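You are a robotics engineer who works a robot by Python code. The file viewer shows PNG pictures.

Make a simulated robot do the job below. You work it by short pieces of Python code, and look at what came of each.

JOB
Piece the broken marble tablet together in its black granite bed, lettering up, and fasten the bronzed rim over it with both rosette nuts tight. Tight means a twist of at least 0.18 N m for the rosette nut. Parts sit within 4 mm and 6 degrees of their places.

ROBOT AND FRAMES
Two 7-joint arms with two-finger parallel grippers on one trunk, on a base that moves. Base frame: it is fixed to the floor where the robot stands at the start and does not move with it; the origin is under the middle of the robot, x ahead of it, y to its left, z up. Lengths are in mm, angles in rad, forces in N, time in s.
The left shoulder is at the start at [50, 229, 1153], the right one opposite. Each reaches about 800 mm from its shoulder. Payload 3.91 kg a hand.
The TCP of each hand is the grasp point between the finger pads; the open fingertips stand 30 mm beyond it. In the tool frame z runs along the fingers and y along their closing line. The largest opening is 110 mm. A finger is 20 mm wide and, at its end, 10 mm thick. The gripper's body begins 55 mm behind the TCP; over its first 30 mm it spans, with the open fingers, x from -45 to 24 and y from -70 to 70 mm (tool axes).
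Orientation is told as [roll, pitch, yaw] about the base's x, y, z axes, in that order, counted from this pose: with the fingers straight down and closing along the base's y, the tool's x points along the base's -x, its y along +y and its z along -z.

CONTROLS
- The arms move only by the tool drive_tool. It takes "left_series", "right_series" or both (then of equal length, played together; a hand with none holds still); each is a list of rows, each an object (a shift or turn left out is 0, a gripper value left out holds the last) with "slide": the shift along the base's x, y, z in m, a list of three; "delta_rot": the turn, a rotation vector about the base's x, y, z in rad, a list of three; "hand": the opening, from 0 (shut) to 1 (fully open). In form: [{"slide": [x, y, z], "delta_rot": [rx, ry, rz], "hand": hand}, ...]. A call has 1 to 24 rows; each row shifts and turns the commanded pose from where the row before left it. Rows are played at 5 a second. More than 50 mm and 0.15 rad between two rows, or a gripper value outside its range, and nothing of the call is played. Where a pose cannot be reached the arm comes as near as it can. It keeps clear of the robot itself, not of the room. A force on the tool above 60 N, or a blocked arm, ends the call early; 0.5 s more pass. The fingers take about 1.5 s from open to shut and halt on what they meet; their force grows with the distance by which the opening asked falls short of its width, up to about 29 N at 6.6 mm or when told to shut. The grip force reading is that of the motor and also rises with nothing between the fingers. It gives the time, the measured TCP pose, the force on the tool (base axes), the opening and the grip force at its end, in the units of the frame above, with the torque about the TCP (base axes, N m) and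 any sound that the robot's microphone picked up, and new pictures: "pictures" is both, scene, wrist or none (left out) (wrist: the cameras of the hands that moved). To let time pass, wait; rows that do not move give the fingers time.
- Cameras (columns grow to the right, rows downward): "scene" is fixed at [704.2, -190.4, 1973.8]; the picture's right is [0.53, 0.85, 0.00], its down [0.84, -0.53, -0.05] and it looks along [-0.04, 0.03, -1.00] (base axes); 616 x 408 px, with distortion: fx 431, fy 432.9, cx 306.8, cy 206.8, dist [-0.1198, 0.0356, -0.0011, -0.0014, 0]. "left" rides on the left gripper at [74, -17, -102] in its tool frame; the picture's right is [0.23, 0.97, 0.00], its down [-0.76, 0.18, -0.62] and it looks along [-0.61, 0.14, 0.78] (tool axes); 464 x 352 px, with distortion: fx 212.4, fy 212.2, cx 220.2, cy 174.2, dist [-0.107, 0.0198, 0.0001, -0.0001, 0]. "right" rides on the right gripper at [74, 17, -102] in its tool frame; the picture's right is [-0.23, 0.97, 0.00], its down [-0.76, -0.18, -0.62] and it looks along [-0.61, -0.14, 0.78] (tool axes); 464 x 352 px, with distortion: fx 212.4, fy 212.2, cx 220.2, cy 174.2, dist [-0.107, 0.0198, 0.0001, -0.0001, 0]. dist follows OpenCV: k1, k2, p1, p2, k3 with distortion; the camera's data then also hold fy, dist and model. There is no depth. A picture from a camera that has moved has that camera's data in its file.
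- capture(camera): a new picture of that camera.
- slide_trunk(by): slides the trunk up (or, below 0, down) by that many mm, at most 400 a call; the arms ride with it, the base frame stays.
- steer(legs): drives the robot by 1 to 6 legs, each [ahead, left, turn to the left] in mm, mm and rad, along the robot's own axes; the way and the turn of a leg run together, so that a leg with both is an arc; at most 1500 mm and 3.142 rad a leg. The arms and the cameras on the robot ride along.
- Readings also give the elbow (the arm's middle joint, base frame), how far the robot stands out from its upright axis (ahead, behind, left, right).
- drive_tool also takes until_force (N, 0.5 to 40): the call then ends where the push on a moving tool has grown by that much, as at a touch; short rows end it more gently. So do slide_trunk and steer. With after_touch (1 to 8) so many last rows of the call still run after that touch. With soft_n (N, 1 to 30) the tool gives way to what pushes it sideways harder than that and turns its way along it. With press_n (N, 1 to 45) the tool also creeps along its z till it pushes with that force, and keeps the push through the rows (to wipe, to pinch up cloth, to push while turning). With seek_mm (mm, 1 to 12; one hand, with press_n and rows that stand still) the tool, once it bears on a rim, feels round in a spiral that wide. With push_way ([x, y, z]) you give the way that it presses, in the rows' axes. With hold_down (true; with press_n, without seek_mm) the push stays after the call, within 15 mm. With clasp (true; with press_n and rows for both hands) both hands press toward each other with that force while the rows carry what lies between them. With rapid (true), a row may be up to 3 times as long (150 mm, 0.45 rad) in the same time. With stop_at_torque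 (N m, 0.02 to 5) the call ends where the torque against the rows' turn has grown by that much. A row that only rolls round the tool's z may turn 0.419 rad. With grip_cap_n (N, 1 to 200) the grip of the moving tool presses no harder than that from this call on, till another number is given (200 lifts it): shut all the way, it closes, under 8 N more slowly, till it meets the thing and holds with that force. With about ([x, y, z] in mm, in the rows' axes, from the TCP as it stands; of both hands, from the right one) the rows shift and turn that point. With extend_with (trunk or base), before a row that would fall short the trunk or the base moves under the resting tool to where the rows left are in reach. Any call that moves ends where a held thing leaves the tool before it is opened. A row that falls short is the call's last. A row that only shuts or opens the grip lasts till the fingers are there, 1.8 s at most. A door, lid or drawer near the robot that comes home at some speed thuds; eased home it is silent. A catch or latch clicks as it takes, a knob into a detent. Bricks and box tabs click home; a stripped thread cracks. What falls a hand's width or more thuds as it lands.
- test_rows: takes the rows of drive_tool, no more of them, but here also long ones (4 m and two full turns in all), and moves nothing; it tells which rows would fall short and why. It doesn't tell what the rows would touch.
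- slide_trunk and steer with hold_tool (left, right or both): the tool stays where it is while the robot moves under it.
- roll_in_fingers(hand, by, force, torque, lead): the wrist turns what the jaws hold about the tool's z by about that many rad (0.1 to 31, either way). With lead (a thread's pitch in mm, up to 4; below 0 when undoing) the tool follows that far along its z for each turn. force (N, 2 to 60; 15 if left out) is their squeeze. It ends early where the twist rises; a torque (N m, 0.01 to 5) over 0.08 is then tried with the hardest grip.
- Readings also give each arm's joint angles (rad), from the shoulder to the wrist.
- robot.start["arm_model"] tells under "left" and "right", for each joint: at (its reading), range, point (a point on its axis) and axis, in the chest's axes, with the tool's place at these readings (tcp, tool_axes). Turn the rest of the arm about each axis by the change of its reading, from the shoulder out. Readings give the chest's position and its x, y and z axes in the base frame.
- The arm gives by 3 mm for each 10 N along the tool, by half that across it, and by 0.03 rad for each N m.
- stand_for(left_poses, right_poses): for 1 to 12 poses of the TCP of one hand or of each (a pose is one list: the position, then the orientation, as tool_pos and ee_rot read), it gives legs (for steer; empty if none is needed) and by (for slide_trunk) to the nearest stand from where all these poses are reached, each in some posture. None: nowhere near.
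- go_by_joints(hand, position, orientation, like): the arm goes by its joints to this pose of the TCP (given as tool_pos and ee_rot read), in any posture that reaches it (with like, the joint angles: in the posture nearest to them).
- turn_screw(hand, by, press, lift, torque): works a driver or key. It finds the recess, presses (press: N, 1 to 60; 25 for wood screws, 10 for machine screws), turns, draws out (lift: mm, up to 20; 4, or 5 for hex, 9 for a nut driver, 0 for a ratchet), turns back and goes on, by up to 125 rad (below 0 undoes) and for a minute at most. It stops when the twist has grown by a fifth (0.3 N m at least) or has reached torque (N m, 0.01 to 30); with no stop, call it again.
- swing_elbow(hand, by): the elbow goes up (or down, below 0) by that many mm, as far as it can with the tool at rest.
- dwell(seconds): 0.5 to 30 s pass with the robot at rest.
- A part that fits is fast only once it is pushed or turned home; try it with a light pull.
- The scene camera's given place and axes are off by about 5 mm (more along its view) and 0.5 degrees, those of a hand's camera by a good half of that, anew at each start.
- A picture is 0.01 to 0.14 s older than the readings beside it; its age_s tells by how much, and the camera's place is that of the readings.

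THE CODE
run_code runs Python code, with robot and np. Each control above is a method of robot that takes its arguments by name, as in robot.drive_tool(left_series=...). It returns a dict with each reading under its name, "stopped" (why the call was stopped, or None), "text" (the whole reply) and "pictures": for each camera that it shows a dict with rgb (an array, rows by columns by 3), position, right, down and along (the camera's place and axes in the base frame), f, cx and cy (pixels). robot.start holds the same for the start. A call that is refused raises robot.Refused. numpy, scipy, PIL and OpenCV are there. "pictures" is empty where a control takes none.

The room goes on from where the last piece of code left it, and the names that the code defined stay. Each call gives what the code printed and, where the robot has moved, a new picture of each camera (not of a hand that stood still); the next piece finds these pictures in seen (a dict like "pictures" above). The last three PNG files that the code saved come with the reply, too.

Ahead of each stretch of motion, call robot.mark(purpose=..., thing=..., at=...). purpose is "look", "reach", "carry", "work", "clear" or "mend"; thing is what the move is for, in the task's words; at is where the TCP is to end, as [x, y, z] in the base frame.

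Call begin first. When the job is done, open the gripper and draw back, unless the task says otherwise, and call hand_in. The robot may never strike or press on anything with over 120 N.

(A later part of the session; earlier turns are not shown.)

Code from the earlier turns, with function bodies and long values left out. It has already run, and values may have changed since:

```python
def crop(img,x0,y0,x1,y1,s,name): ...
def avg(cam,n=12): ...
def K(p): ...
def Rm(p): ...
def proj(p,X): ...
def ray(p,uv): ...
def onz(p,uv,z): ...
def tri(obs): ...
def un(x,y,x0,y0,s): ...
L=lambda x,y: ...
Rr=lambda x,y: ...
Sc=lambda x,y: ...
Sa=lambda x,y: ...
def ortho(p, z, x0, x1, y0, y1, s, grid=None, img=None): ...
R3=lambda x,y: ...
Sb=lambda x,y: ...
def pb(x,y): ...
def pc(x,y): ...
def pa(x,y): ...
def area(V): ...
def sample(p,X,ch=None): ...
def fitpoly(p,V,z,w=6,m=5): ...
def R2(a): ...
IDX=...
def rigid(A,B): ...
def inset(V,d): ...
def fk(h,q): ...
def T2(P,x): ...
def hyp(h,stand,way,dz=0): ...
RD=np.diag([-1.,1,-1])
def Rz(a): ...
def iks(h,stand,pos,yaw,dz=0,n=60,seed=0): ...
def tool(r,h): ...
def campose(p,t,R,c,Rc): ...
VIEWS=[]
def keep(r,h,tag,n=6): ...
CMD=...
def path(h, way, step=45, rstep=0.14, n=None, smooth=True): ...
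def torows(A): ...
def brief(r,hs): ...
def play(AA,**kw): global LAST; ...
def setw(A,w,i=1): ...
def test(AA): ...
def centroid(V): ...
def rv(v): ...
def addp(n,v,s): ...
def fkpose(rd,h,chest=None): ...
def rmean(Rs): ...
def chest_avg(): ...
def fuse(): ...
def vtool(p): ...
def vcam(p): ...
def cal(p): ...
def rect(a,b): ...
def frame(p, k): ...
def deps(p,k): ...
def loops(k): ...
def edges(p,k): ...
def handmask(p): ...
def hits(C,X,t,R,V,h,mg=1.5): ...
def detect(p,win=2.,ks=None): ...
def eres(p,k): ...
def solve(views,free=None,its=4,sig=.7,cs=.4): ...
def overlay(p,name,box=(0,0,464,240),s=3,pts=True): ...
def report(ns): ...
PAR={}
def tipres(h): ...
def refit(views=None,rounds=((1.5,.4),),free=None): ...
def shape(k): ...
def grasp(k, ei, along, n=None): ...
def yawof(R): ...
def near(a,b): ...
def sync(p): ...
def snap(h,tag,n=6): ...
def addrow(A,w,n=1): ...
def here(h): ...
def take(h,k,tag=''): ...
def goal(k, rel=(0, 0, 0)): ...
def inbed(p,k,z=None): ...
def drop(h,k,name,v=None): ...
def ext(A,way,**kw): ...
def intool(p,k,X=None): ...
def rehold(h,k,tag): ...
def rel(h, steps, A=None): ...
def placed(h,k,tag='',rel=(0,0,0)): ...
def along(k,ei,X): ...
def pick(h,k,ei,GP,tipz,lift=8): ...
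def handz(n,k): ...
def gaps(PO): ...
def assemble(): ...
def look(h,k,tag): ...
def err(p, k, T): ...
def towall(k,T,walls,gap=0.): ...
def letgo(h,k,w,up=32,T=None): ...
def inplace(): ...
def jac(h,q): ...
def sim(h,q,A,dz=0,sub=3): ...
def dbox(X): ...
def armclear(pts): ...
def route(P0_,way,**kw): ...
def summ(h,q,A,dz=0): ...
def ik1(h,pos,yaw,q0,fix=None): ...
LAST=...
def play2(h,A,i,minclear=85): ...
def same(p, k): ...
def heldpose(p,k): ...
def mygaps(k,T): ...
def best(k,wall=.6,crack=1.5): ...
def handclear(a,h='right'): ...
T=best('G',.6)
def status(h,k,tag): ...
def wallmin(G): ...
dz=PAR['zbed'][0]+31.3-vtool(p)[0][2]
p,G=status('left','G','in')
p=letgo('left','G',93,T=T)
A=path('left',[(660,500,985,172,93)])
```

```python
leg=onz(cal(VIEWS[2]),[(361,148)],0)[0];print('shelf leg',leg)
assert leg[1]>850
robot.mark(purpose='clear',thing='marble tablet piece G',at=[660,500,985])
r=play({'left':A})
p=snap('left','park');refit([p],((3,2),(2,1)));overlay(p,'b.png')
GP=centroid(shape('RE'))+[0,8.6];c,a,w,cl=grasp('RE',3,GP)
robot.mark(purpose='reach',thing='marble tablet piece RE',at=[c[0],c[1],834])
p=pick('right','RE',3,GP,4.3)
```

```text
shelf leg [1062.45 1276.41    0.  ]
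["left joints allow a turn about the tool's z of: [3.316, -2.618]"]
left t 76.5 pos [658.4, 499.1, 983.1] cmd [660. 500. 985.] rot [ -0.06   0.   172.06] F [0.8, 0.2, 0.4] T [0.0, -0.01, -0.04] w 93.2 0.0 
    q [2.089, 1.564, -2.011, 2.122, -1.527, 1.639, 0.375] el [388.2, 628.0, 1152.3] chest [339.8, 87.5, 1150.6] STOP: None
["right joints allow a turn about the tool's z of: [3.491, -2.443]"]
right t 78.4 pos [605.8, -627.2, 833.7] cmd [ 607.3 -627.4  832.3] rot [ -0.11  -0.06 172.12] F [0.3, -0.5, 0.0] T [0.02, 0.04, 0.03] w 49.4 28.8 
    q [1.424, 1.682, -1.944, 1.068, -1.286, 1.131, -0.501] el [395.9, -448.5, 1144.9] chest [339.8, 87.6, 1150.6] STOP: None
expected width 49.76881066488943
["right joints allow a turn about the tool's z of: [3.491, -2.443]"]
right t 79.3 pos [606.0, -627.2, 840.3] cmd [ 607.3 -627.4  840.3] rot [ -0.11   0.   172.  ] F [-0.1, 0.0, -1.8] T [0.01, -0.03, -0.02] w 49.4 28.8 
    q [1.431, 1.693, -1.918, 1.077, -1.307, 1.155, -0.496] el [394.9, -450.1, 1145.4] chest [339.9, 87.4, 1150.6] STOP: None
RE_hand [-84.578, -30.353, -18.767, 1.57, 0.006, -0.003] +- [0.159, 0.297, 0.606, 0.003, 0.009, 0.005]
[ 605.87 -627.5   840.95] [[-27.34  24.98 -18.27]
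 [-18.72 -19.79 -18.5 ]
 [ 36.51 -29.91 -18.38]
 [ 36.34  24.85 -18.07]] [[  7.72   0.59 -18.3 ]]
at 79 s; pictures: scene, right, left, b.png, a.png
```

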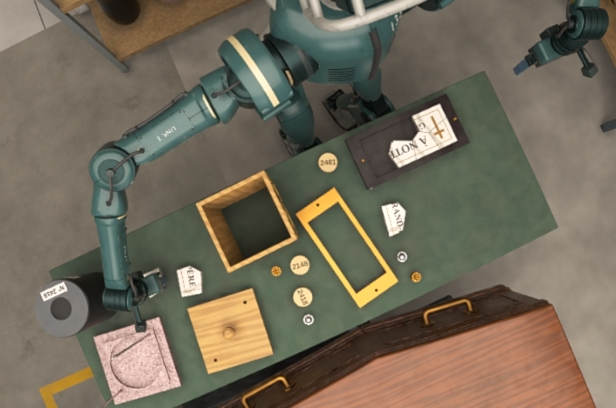

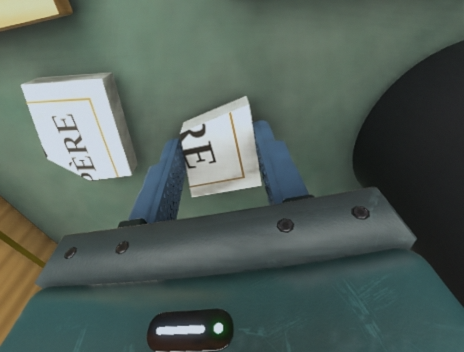

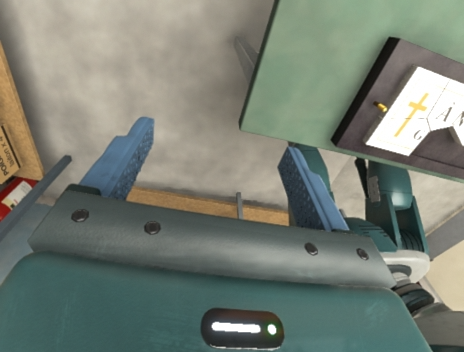

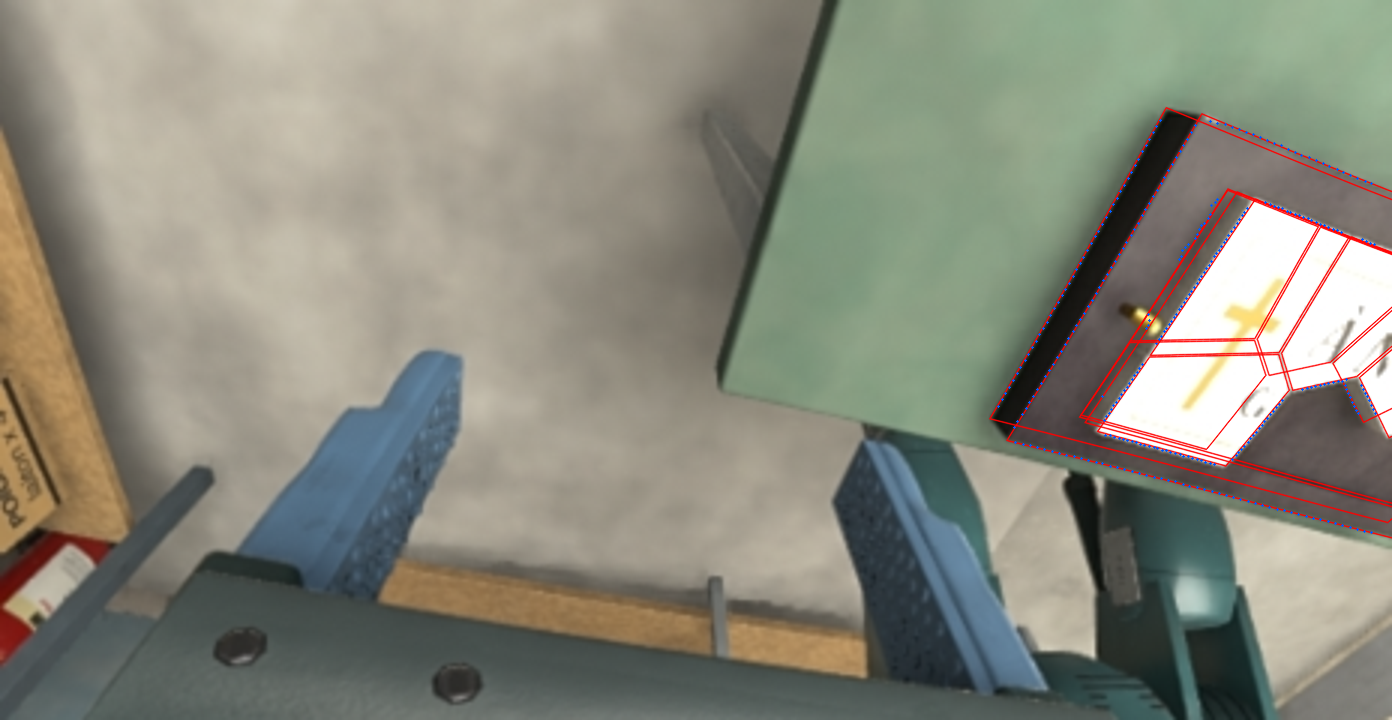

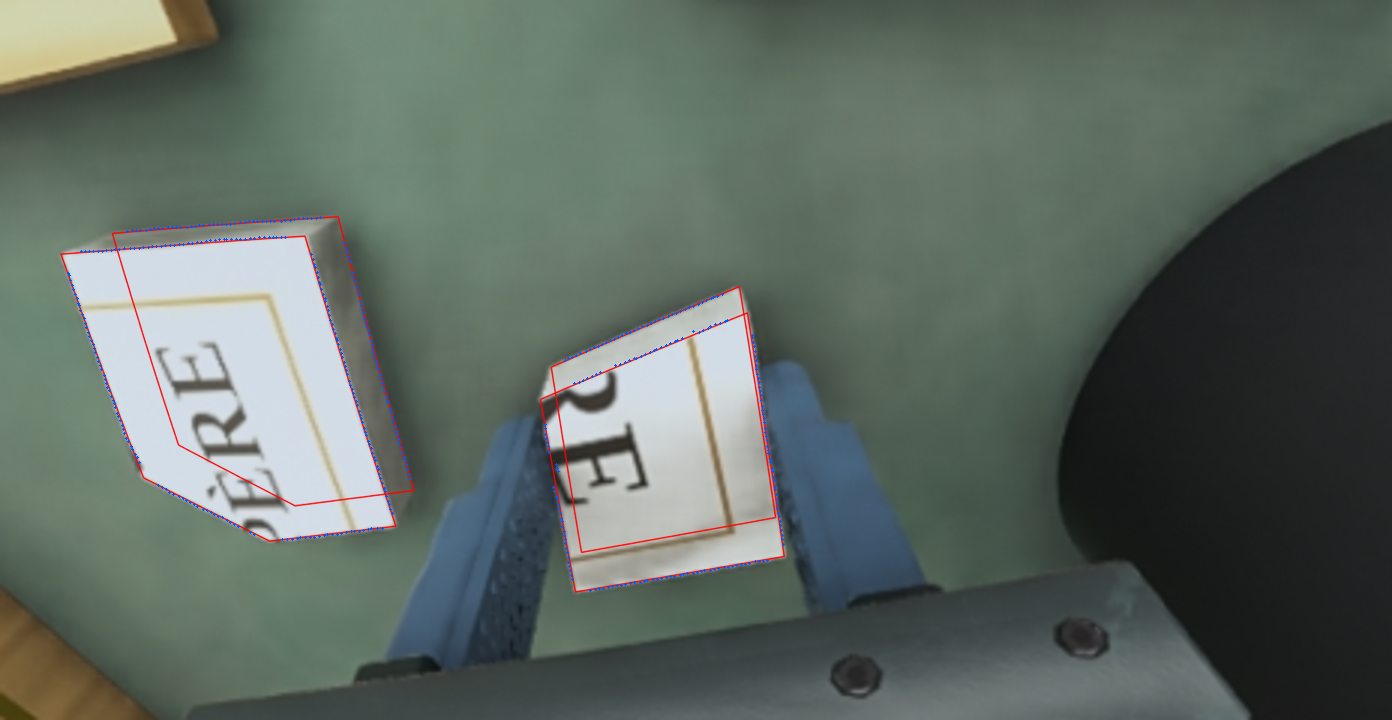

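```python
refit();NOM=assemble();T=best('RE',.6);print(mygaps('RE',T))
g=goal('RE',T+[0,0,-2.5]);g[3]=near(g[3],-98);print(g)
c=CMD['right']['p']
A=path('right',[(c[0]+6,c[1]+8,890,-187,0),(700,-490,1075,-165,0),(755,-130,1075,-120,0),(g[0]+4,g[1]-10,905,g[3]-1,0),(g[0],g[1],g[2]+21,g[3],0)],step=32)
test({'right':A});print(summ('right',LAST['right_joint angles'],A)[1])
for i,(a_,(q,pts,e)) in enumerate(zip(A[1:],sim('right',LAST['right_joint angles'],A))):
    if i>15: print(i+1,a_.round(),pts[3].round(),round(armclear(pts)))
robot.mark(purpose='carry',thing='marble tablet piece RE',at=list(g[:3]))
r=play({'right':A[:25]})
p=snap('right','via_RE');refit([p],((3,2),(2,1)));overlay(p,'a.png')
print(summ('right',LAST['right_joint angles'],A[24:])[1])
```

```text
wall gap, crack [0.77 1.14] rms 0.4089485280242584
{('NOTR', 'RE'): array([1.16, 0.77]), ('RE', 'right'): array([0.49, 0.59]), ('RE', 'top'): array([0.67, 0.51])}
[663.84  70.02 850.2  -97.79]
right 30 every row is in reach
err 0 clear 76 hand 29 marg [1.29 0.79 0.74 0.36 1.01 0.07 2.55] maxstep 0.10 end [ 1.33  0.4  -1.65  2.06 -1.85  1.52  0.28] el [ 689. -229. 1081.]
17 [ 738. -241. 1075. -134.    0.] [ 520. -424. 1169.] 162
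18 [ 743. -210. 1075. -130.    0.] [ 543. -414. 1171.] 162
19 [ 748. -178. 1075. -126.    0.] [ 566. -400. 1174.] 162
20 [ 751. -147. 1073. -122.    0.] [ 588. -384. 1176.] 162
21 [ 748. -118. 1062. -119.    0.] [ 605. -371. 1174.] 160
22 [ 739.  -94. 1043. -116.    0.] [ 616. -361. 1168.] 156
23 [ 728.  -72. 1023. -114.    0.] [ 627. -350. 1161.] 152
24 [ 718.  -50. 1003. -111.    0.] [ 639. -337. 1153.] 147
25 [ 708.  -27.  983. -109.    0.] [ 652. -321. 1144.] 139
26 [ 698.   -5.  963. -106.    0.] [ 663. -303. 1133.] 128
27 [ 687.   17.  943. -104.    0.] [ 674. -283. 1122.] 117
28 [ 677.   40.  923. -101.    0.] [ 683. -261. 1111.] 106
29 [668.  60. 901. -99.   0.] [ 689. -240. 1097.] 92
30 [664.  70. 871. -98.   0.] [ 689. -229. 1081.] 76
["right joints allow a turn about the tool's z of: [2.793, -3.142]"]
right t 84.6 pos [717.6, -50.3, 1004.4] cmd [ 718.1  -49.5 1003. ] rot [   0.11    0.23 -111.21] F [0.7, 0.0, -1.9] T [0.02, -0.02, 0.01] w 49.3 28.6 
    q [1.607, 0.81, -1.459, 2.128, -1.48, 1.67, 0.166] el [637.8, -341.3, 1159.9] chest [339.8, 87.4, 1150.6] STOP: None
err 0 clear 86 hand 128 marg [1.4  0.8  0.88 0.36 1.03 0.37 2.71] maxstep 0.08 end [ 1.37  0.4  -1.69  2.06 -1.83  1.49  0.29] el [ 692. -228. 1091.]
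at 85 s; pictures: scene, right, a.png
```

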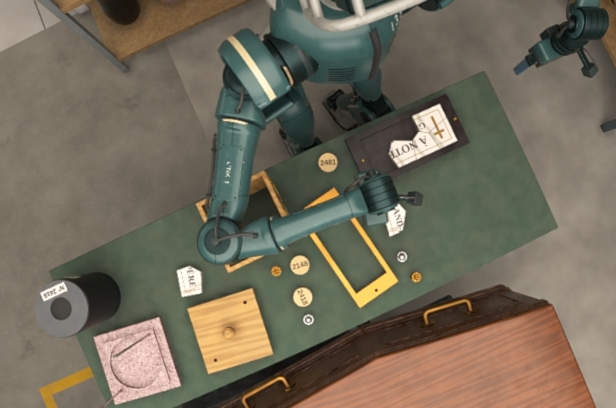

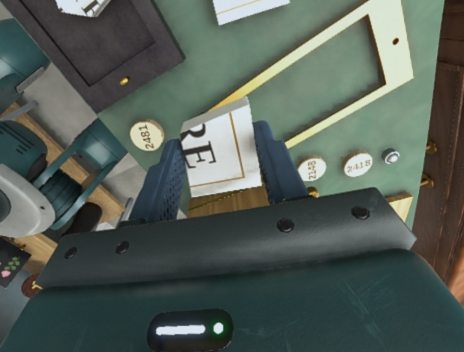

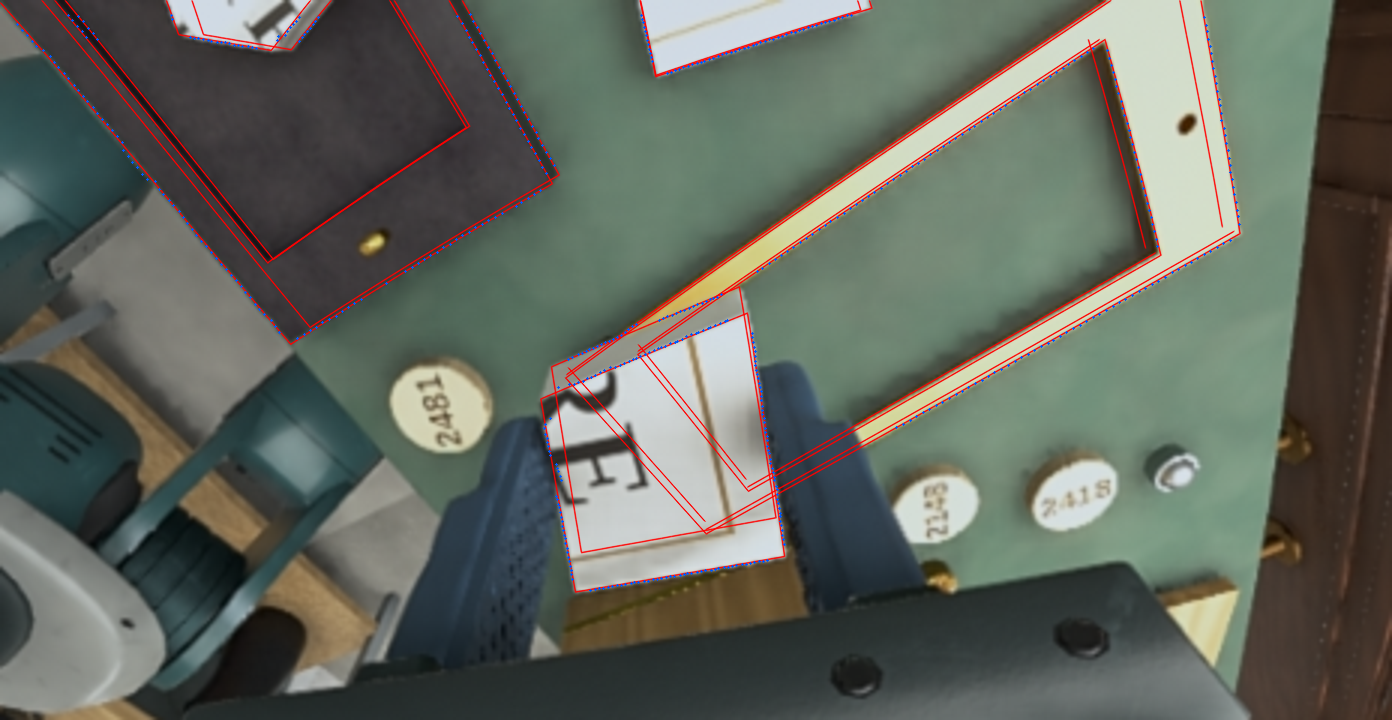

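```python
r=LAST=robot.swing_elbow(hand='right',by=45);brief(r,['right'])
A2=ext(A[24:],[(g[0],g[1],g[2]+19,g[3],0)]);A2=np.delete(A2,-2,0)
q_,s=summ('right',LAST['right_joint angles'],A2);print(s)
r=play({'right':A2})
if not r['stopped']: p,G=status('right','RE','over')
```

```text
right t 85.4 pos [717.8, -50.3, 1004.8] cmd [ 718.1  -49.5 1003. ] rot [   0.11    0.23 -111.21] F [-0.3, -0.4, -1.0] T [0.02, -0.01, 0.04] w 49.3 28.7 
    q [1.817, 0.81, -1.702, 2.128, -1.403, 1.52, 0.145] el [631.4, -337.9, 1207.7] chest [339.5, 89.0, 1153.0] STOP: None
err 0 clear 132 hand 128 marg [1.19 0.76 0.69 0.36 1.12 0.53 2.67] maxstep 0.09 end [ 1.55  0.36 -1.87  2.06 -1.74  1.31  0.33] el [ 701. -217. 1140.]
["right joints allow a turn about the tool's z of: [2.967, -3.316]"]
right t 87.2 pos [663.1, 69.9, 870.6] cmd [663.8  70.  869.2] rot [  0.23  -0.23 -97.63] F [-0.2, 0.3, -0.6] T [0.01, -0.02, -0.01] w 49.3 29.0 
    q [1.557, 0.36, -1.869, 2.065, -1.733, 1.316, 0.335] el [701.3, -214.3, 1137.4] chest [340.8, 87.5, 1150.1] STOP: None
tool [662.36  70.16 870.68] tilt [-0.41 -0.  ]
[[  53.8   -59.13   15.5 ]
 [   9.12  -67.78   15.17]
 [  -0.84 -123.12   15.05]
 [  54.01 -122.84   15.43]]
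resid first pose [0.19 0.35] new [0.12 0.37]
[[  53.81  -59.12   15.39]
 [   9.15  -67.76   15.03]
 [  -0.84 -123.11   15.09]
 [  54.   -122.81   15.57]]
{('NOTR', 'RE'): array([3.43, 2.95]), ('RE', 'right'): array([-2.28, -1.97]), ('RE', 'top'): array([1.74, 1.92])} [ 1.27  2.62 -0.22 20.68]
at 87 s; pictures: scene, right, a.png
```

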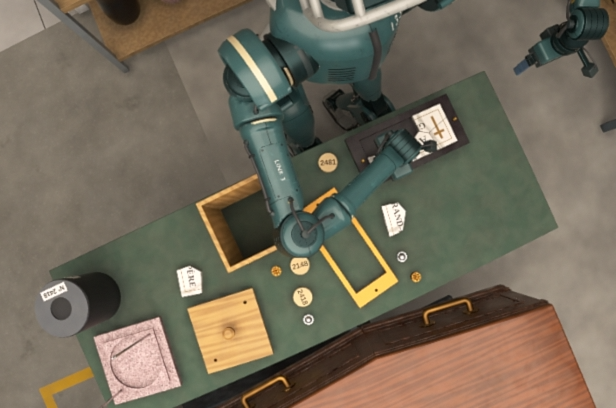

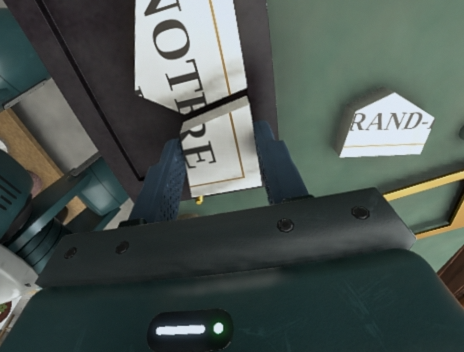

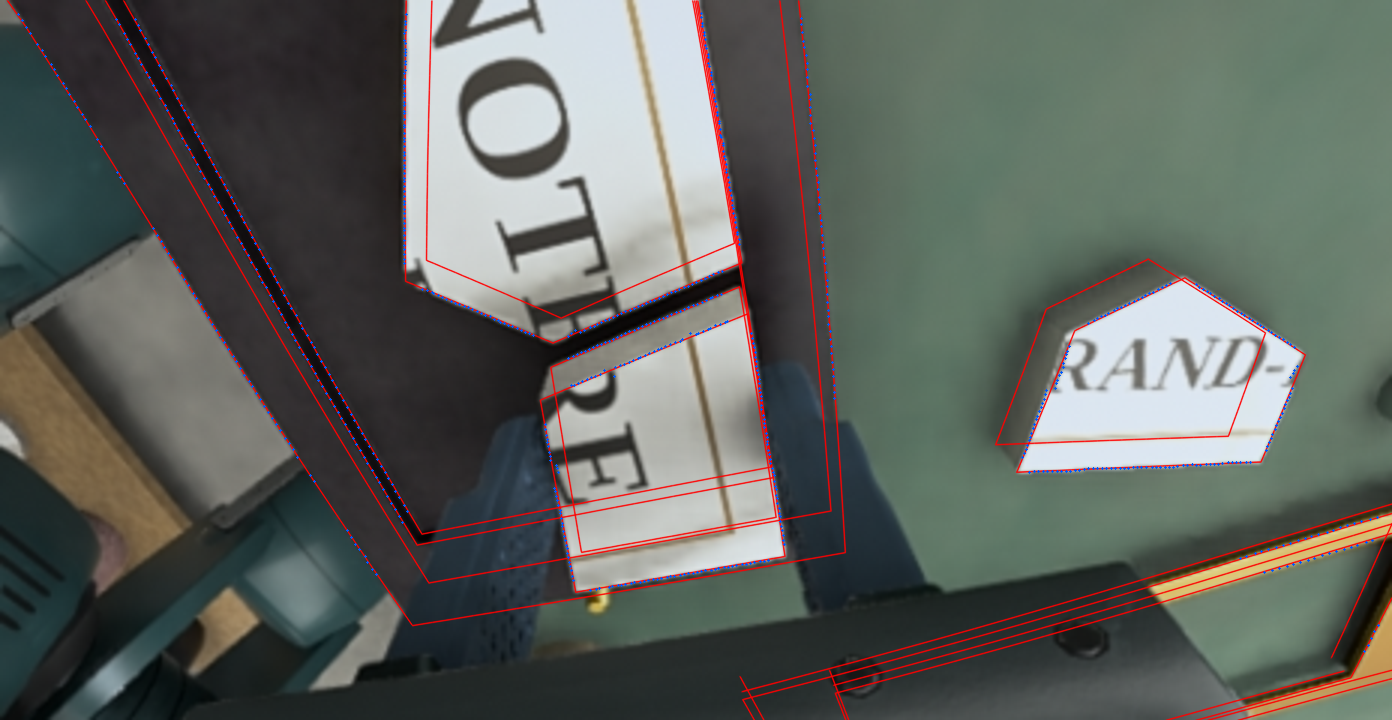

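```python
e=err(p,'RE',T);dz=-(e[3]-PAR['dep'][0]-2.3)
r=play({'right':rel('right',[(.3,.5,dz/2,e[2]),(.2,.6,dz/2),(0,1.8,0)])})
p,G=status('right','RE','near')
if wallmin(G)>.45:
    dz=PAR['zbed'][0]+31.2-vtool(p)[0][2];e=err(p,'RE',T)
    r=play({'right':rel('right',[(0,0,dz*.65),(e[0],e[1],dz*.35),(0,0,0),(0,0,0)])},until_force=4)
    p,G=status('right','RE','in')
```

```text
["right joints allow a turn about the tool's z of: [2.967, -3.316]"]
right t 88.1 pos [664.3, 72.9, 857.5] cmd [664.7  72.8 856.2] rot [  0.17  -0.17 -98.09] F [0.3, -0.2, -0.6] T [0.02, -0.01, -0.01] w 49.3 28.3 
    q [1.529, 0.346, -1.887, 2.039, -1.761, 1.3, 0.34] el [701.3, -209.9, 1130.4] chest [340.8, 87.5, 1150.1] STOP: None
tool [664.17  72.99 857.49] tilt [-0.36  0.18]
[[  55.44  -56.32    2.2 ]
 [  10.72  -64.55    1.92]
 [   0.2  -119.82    1.97]
 [  55.08 -120.      2.34]]
resid first pose [0.14 0.26] new [0.09 0.27]
[[  55.43  -56.26    2.22]
 [  10.71  -64.5     1.91]
 [   0.21 -119.77    1.93]
 [  55.08 -119.97    2.33]]
{('NOTR', 'RE'): array([0.49, 0.4 ]), ('RE', 'right'): array([1.07, 0.87]), ('RE', 'top'): array([0.66, 0.31])} [-0.11 -0.46  0.28  7.51]
at 88 s; pictures: scene, right, a.png
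```

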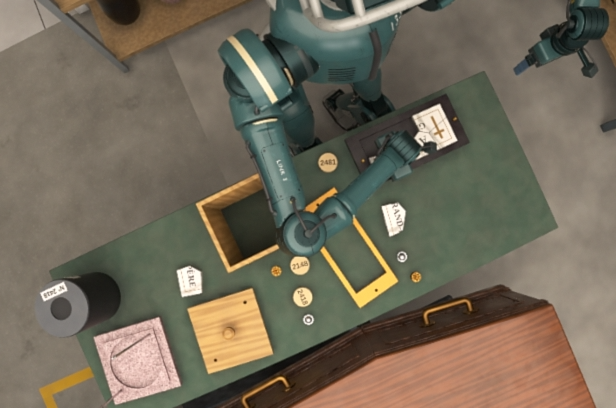

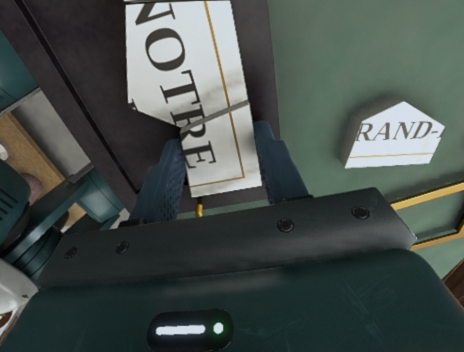

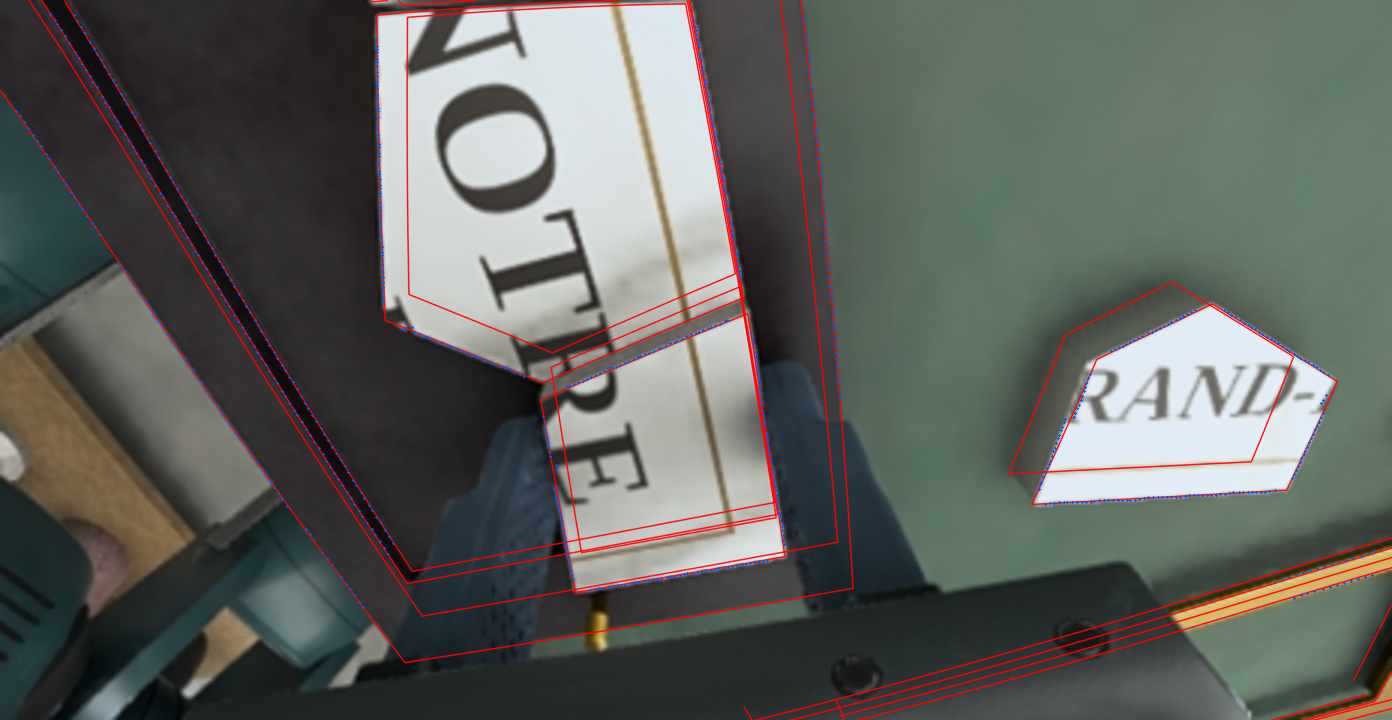

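```python
dz=PAR['zbed'][0]+31.2-vtool(p)[0][2]
r=play({'right':rel('right',[(-.7,0,-.8,.25),(0,0,(dz+.8)*.65),(.9,-.4,(dz+.8)*.35),(0,0,0),(0,0,0)])},until_force=4)
p,G=status('right','RE','in')
```

```text
["right joints allow a turn about the tool's z of: [2.967, -3.316]"]
right t 89.3 pos [666.0, 73.5, 852.6] cmd [664.9  72.4 851.4] rot [  0.11  -0.23 -97.63] F [-0.4, 0.0, -1.0] T [0.04, 0.01, 0.01] w 49.3 29.2 
    q [1.52, 0.344, -1.894, 2.033, -1.772, 1.293, 0.33] el [698.4, -211.9, 1128.3] chest [340.7, 87.5, 1150.1] STOP: None
tool [664.48  72.75 852.75] tilt [-0.27  0.11]
[[  55.4   -56.29   -2.54]
 [  10.77  -64.92   -2.75]
 [   0.74 -120.28   -2.72]
 [  55.63 -119.98   -2.46]]
resid first pose [0.1  0.25] new [0.08 0.25]
[[  55.4   -56.25   -2.53]
 [  10.77  -64.89   -2.75]
 [   0.74 -120.25   -2.74]
 [  55.63 -119.96   -2.46]]
{('NOTR', 'RE'): array([0.89, 0.4 ]), ('RE', 'right'): array([0.59, 0.88]), ('RE', 'top'): array([0.1 , 0.34])} [-0.33 -0.24 -0.22  2.78]
at 89 s; pictures: scene, right, a.png
```

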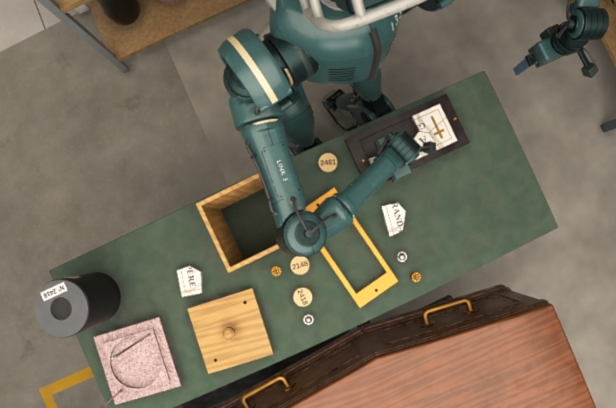

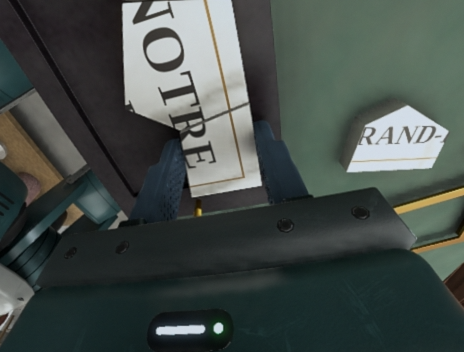

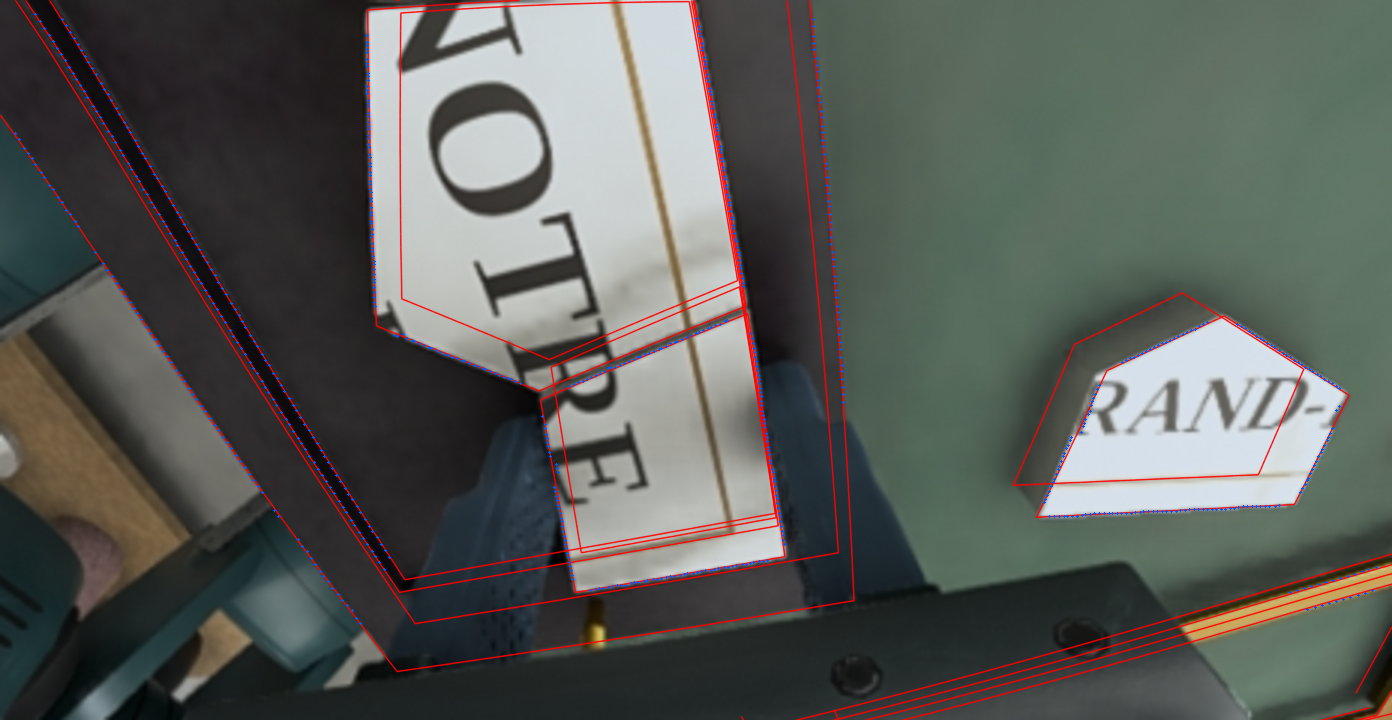

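```python
r=play({'right':rel('right',[(0,-.3,-.8)])})
p=letgo('right','RE',60,T=T);overlay(p,'b.png')
GP=centroid(shape('PERE'))+[-8.6,0]
c,a,w,cl=grasp('PERE',1,GP);print(c,a,w);y=near(a-90,-111)
A=setw(path('right',[(750,-130,1072,-102,w+20),(700,-490,1072,-108,w+20),(c[0]+3,c[1],930,y,w+20),(c[0],c[1],860,y,w+20)]),w+20);test({'right':A});print(summ('right',LAST['right_joint angles'],A)[1])
robot.mark(purpose='reach',thing='marble tablet piece PÈRE',at=[c[0],c[1],834])
r=play({'right':A})
p=snap('right','hover_PERE');refit([p],((4,2),(2,1)));refit();print(vtool(p)[0],intool(p,'PERE'),shape('PERE'),centroid(shape('PERE')))
overlay(p,'a.png')
```

```text
["right joints allow a turn about the tool's z of: [2.967, -3.316]"]
right t 89.7 pos [666.0, 73.4, 852.1] cmd [664.8  72.1 850.6] rot [  0.11  -0.11 -97.63] F [-2.0, 0.5, 0.0] T [-0.02, 0.03, -0.02] w 49.3 28.7 
    q [1.52, 0.346, -1.894, 2.032, -1.773, 1.292, 0.33] el [698.4, -211.9, 1128.3] chest [340.5, 87.5, 1150.2] STOP: None
["right joints allow a turn about the tool's z of: [2.793, -3.316]"]
right t 91.0 pos [665.5, 71.3, 882.3] cmd [664.8  72.1 882.6] rot [  0.23  -0.11 -97.63] F [-0.1, 0.4, 0.3] T [-0.01, 0.02, -0.02] w 59.9 0.1 
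    q [1.573, 0.365, -1.843, 2.066, -1.703, 1.335, 0.325] el [700.2, -215.3, 1147.2] chest [340.7, 87.4, 1150.1] STOP: None
[[  55.34  -56.19   -5.4 ]
 [  10.7   -64.85   -5.4 ]
 [   0.69 -120.22   -5.4 ]
 [  55.6  -119.89   -5.4 ]]
{('cross', 'left'): array([0.36, 0.37]), ('cross', 'top'): array([0.52, 0.4 ]), ('G', 'bot'): array([1.08, 1.17]), ('G', 'cross'): array([0.94, 0.8 ]), ('G', 'left'): array([0.5 , 0.13]), ('NOTR', 'RE'): array([0.83, 0.32]), ('NOTR', 'top'): array([0.35, 0.44]), ('RE', 'right'): array([0.61, 0.93]), ('RE', 'top'): array([0.13, 0.39]), ('A', 'cross'): array([1.12, 1.46]), ('A', 'G'): array([1.24, 1.43]), ('A', 'NOTR'): array([1.89, 1.73]), ('A', 'top'): array([0.27, 0.34])}
[ 644.84 -548.66] -20.476236316909997 76.16811664065564
right 20 every row is in reach
err 0 clear 146 hand 32 marg [0.97 0.77 0.49 0.36 1.22 0.08 1.5 ] maxstep 0.15 end [ 1.8   1.77 -2.07  1.42 -1.57  1.29 -1.5 ] el [ 374. -447. 1133.]
["right joints allow a turn about the tool's z of: [4.363, -1.396]"]
right t 95.6 pos [641.1, -548.6, 857.6] cmd [ 644.8 -548.7  860. ] rot [   0.06   -0.17 -110.18] F [-0.7, -0.5, 0.3] T [0.0, -0.02, -0.04] w 96.5 0.0 
    q [1.789, 1.773, -2.066, 1.429, -1.576, 1.285, -1.506] el [373.6, -446.6, 1133.0] chest [340.5, 88.1, 1151.5] STOP: None
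[ 641.11 -548.79  858.3 ] [[ 18.57 -30.76 -42.78]
 [ 19.16  41.38 -42.88]
 [-35.04  41.68 -42.77]
 [-45.26 -13.91 -42.67]
 [-18.38 -35.51 -42.69]] [[ -53.86  -48.59]
 [ -54.32 -120.74]
 [  -0.12 -120.95]
 [  10.    -65.34]
 [ -16.92  -43.78]] [-25.06 -83.95]
at 96 s; pictures: scene, right, b.png, a.png
```

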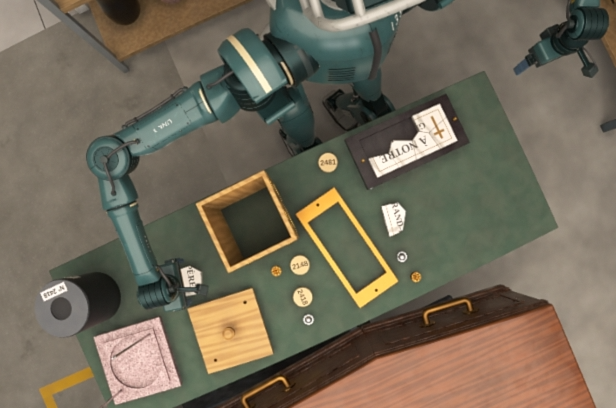

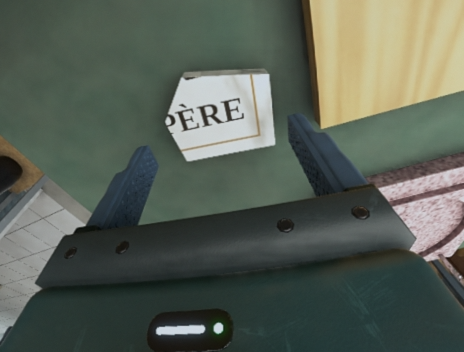

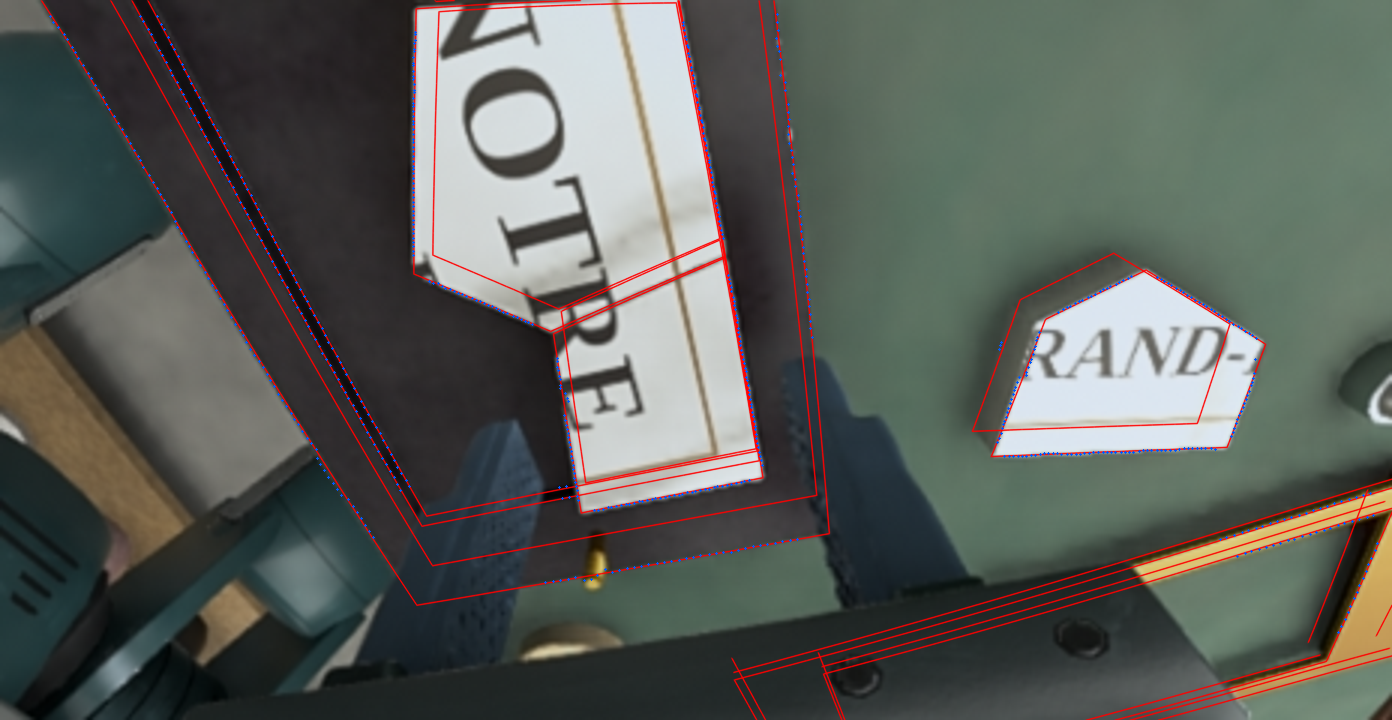

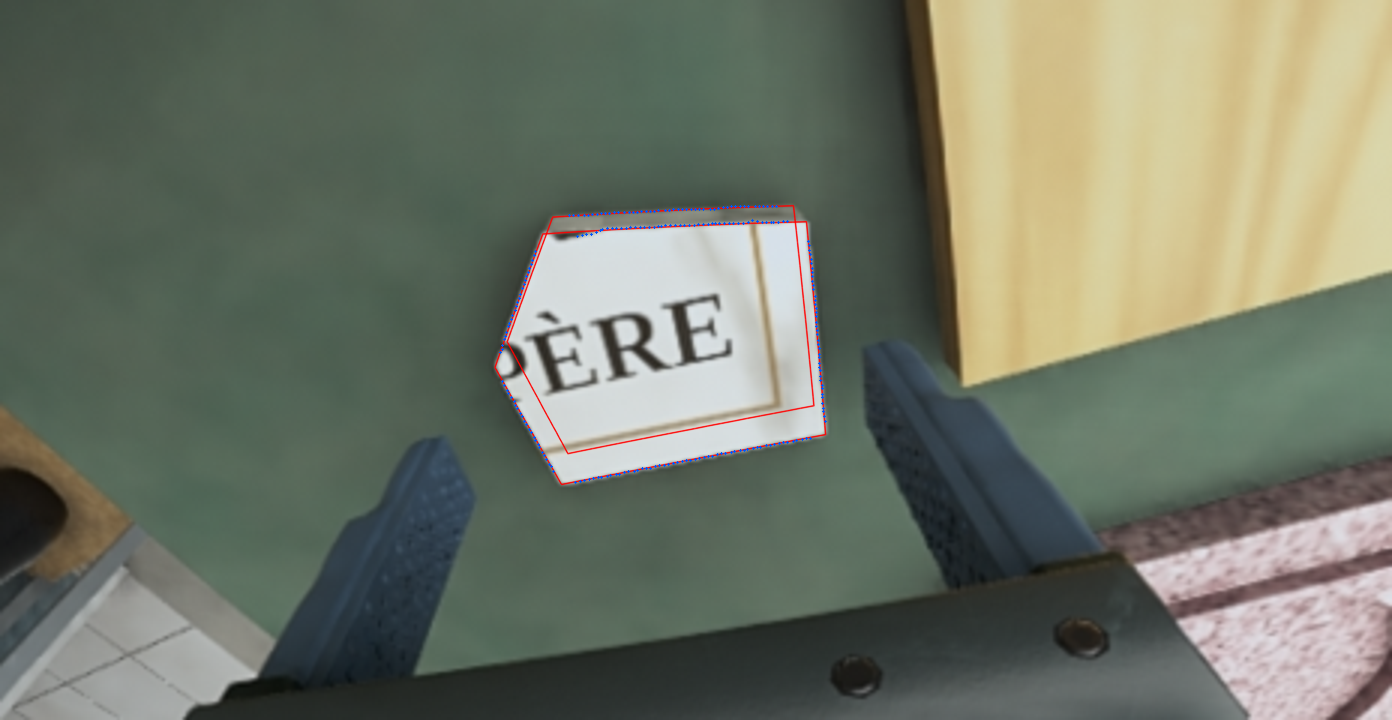

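```python
t,R=vtool(p);print('lid corner in tool',(onz(cal(p),[un(962,387,0,0,3)],812)-t)@(R@RD))
p=pick('right','PERE',1,GP,4.8)
refit();NOM=assemble();T=best('PERE',.6);print(mygaps('PERE',T))
g=goal('PERE',T+[0,-3,0]);g[3]=near(g[3],-188);print(g)
c=CMD['right']['p']
A=path('right',[(c[0]+3,c[1]+3,900,-112,0),(700,-490,1075,-130,0),(745,-130,1075,-165,0),(g[0]+4,g[1]-8,905,g[3]+1,0),(g[0],g[1],g[2]+19,g[3],0)],step=32)
test({'right':A});print(summ('right',LAST['right_joint angles'],A)[1])
```

```text
lid corner in tool [[ 14.98  78.29 -46.44]]
["right joints allow a turn about the tool's z of: [4.363, -1.396]"]
right t 97.4 pos [647.0, -547.8, 835.6] cmd [ 648.6 -548.4  836.3] rot [  -0.06    0.06 -110.81] F [0.2, 0.0, 0.3] T [-0.04, 0.02, 0.05] w 75.9 29.0 
    q [1.754, 1.724, -2.133, 1.386, -1.527, 1.192, -1.503] el [384.3, -446.8, 1134.1] chest [340.6, 88.0, 1151.5] STOP: None
expected width 76.20799234432135
["right joints allow a turn about the tool's z of: [4.363, -1.396]"]
right t 98.3 pos [647.8, -547.7, 843.9] cmd [ 648.6 -548.4  844.3] rot [  -0.06   -0.06 -110.81] F [0.3, -0.1, -1.1] T [-0.01, 0.0, -0.04] w 75.9 28.5 
    q [1.759, 1.733, -2.103, 1.396, -1.541, 1.223, -1.497] el [383.4, -447.4, 1139.5] chest [340.7, 87.8, 1151.5] STOP: None
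PERE_hand [-33.266, -82.764, -19.376, -3.138, -0.008, 0.003] +- [0.262, 0.119, 0.46, 0.003, 0.005, 0.004]
[ 647.87 -547.76  844.24] [[ 20.44 -34.   -19.96]
 [ 20.66  38.15 -20.57]
 [-33.53  38.18 -20.4 ]
 [-43.48 -17.46 -19.9 ]
 [-16.49 -38.93 -19.8 ]] [[ -8.47   1.26 -20.17]]
wall gap, crack [0.73 1.12] rms 0.5464606471055785
{('NOTR', 'PERE'): array([1.37, 1.25]), ('PERE', 'bot'): array([0.65, 0.58]), ('PERE', 'right'): array([0.55, 0.61]), ('PERE', 'RE'): array([1.62, 1.84])}
[ 597.16   83.12  851.8  -187.66]
right 30 every row is in reach
err 0 clear 146 hand 35 marg [0.97 0.65 0.55 0.22 1.08 0.07 0.84] maxstep 0.16 end [ 1.57  0.25 -1.91  2.21 -1.78  1.3   2.17] el [ 708. -183. 1145.]
at 98 s; pictures: scene, right, a.png
```

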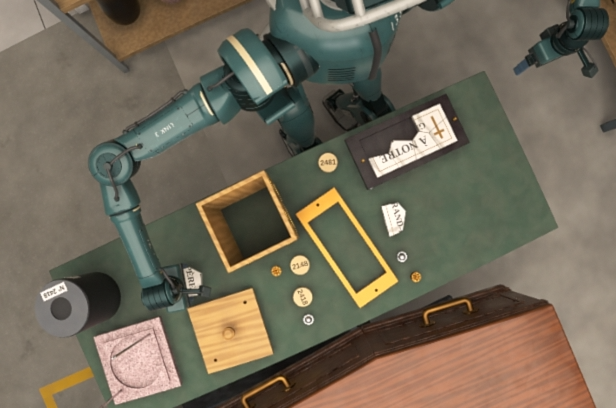

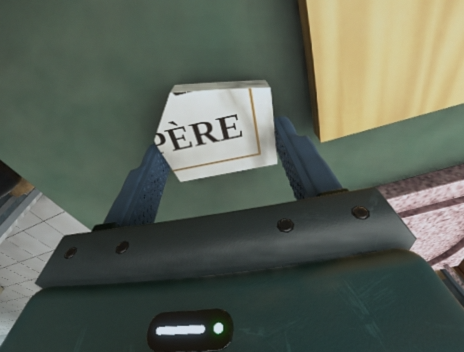

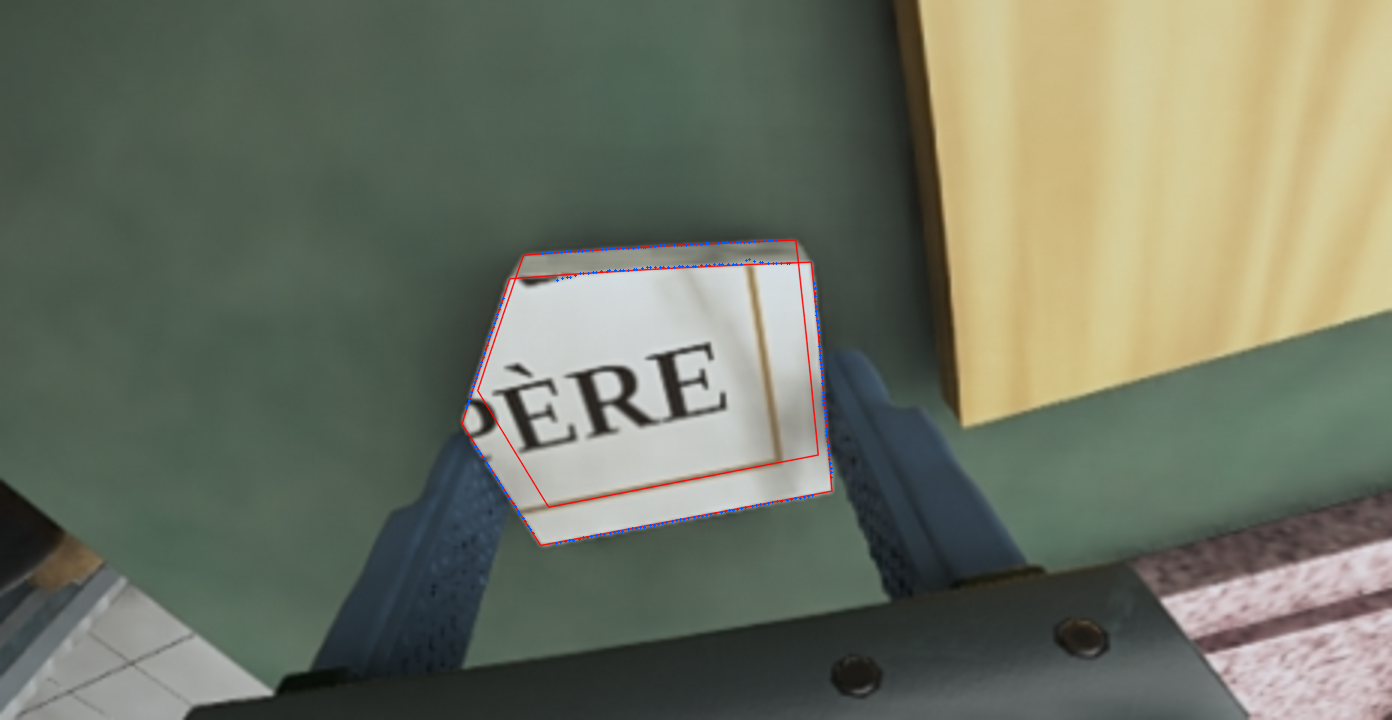

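```python
robot.mark(purpose='carry',thing='marble tablet piece PÈRE',at=list(g[:3]))
if play2('right',A,22,110):
    p,G=status('right','PERE','over')
```

```text
["right joints allow a turn about the tool's z of: [1.92, -4.189]"]
right t 103.2 pos [703.6, -69.9, 1026.4] cmd [ 702.9  -70.  1025.2] rot [   0.     -0.11 -171.37] F [0.6, -0.5, -1.6] T [0.0, 0.01, -0.03] w 75.9 29.3 
    q [1.895, 0.881, -1.702, 2.182, -1.332, 1.555, 1.176] el [610.7, -355.9, 1215.7] chest [340.7, 87.8, 1151.4] STOP: None
clear 149.38083896412724
["right joints allow a turn about the tool's z of: [0.873, -5.236]"]
right t 105.2 pos [597.5, 84.1, 871.1] cmd [597.2  83.1 870.8] rot [ -0.11  -0.06 172.35] F [-0.2, -0.1, -0.6] T [0.02, 0.02, -0.04] w 75.9 28.5 
    q [1.592, 0.239, -1.932, 2.206, -1.772, 1.274, 2.171] el [707.7, -178.7, 1150.3] chest [340.1, 89.0, 1153.4] STOP: None
tool [597.48  83.85 870.28] tilt [-0.27 -0.56]
[[ -57.59  -47.47   13.26]
 [ -57.74 -119.5    12.52]
 [  -3.54 -119.53   12.7 ]
 [   6.34  -63.97   13.3 ]
 [ -20.68  -42.42   13.43]]
resid first pose [0.3  0.61] new [0.09 0.23]
[[ -57.59  -47.47   13.26]
 [ -57.74 -119.5    12.52]
 [  -3.54 -119.53   12.7 ]
 [   6.34  -63.97   13.3 ]
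 [ -20.68  -42.42   13.43]]
{('NOTR', 'PERE'): array([2.35, 2.32]), ('PERE', 'bot'): array([-1.86, -2.01]), ('PERE', 'right'): array([1.32, 1.29]), ('PERE', 'RE'): array([4.41, 4.43])} [ 2.58 -0.71 -0.03 18.45]
at 105 s; pictures: scene, right, a.png
```

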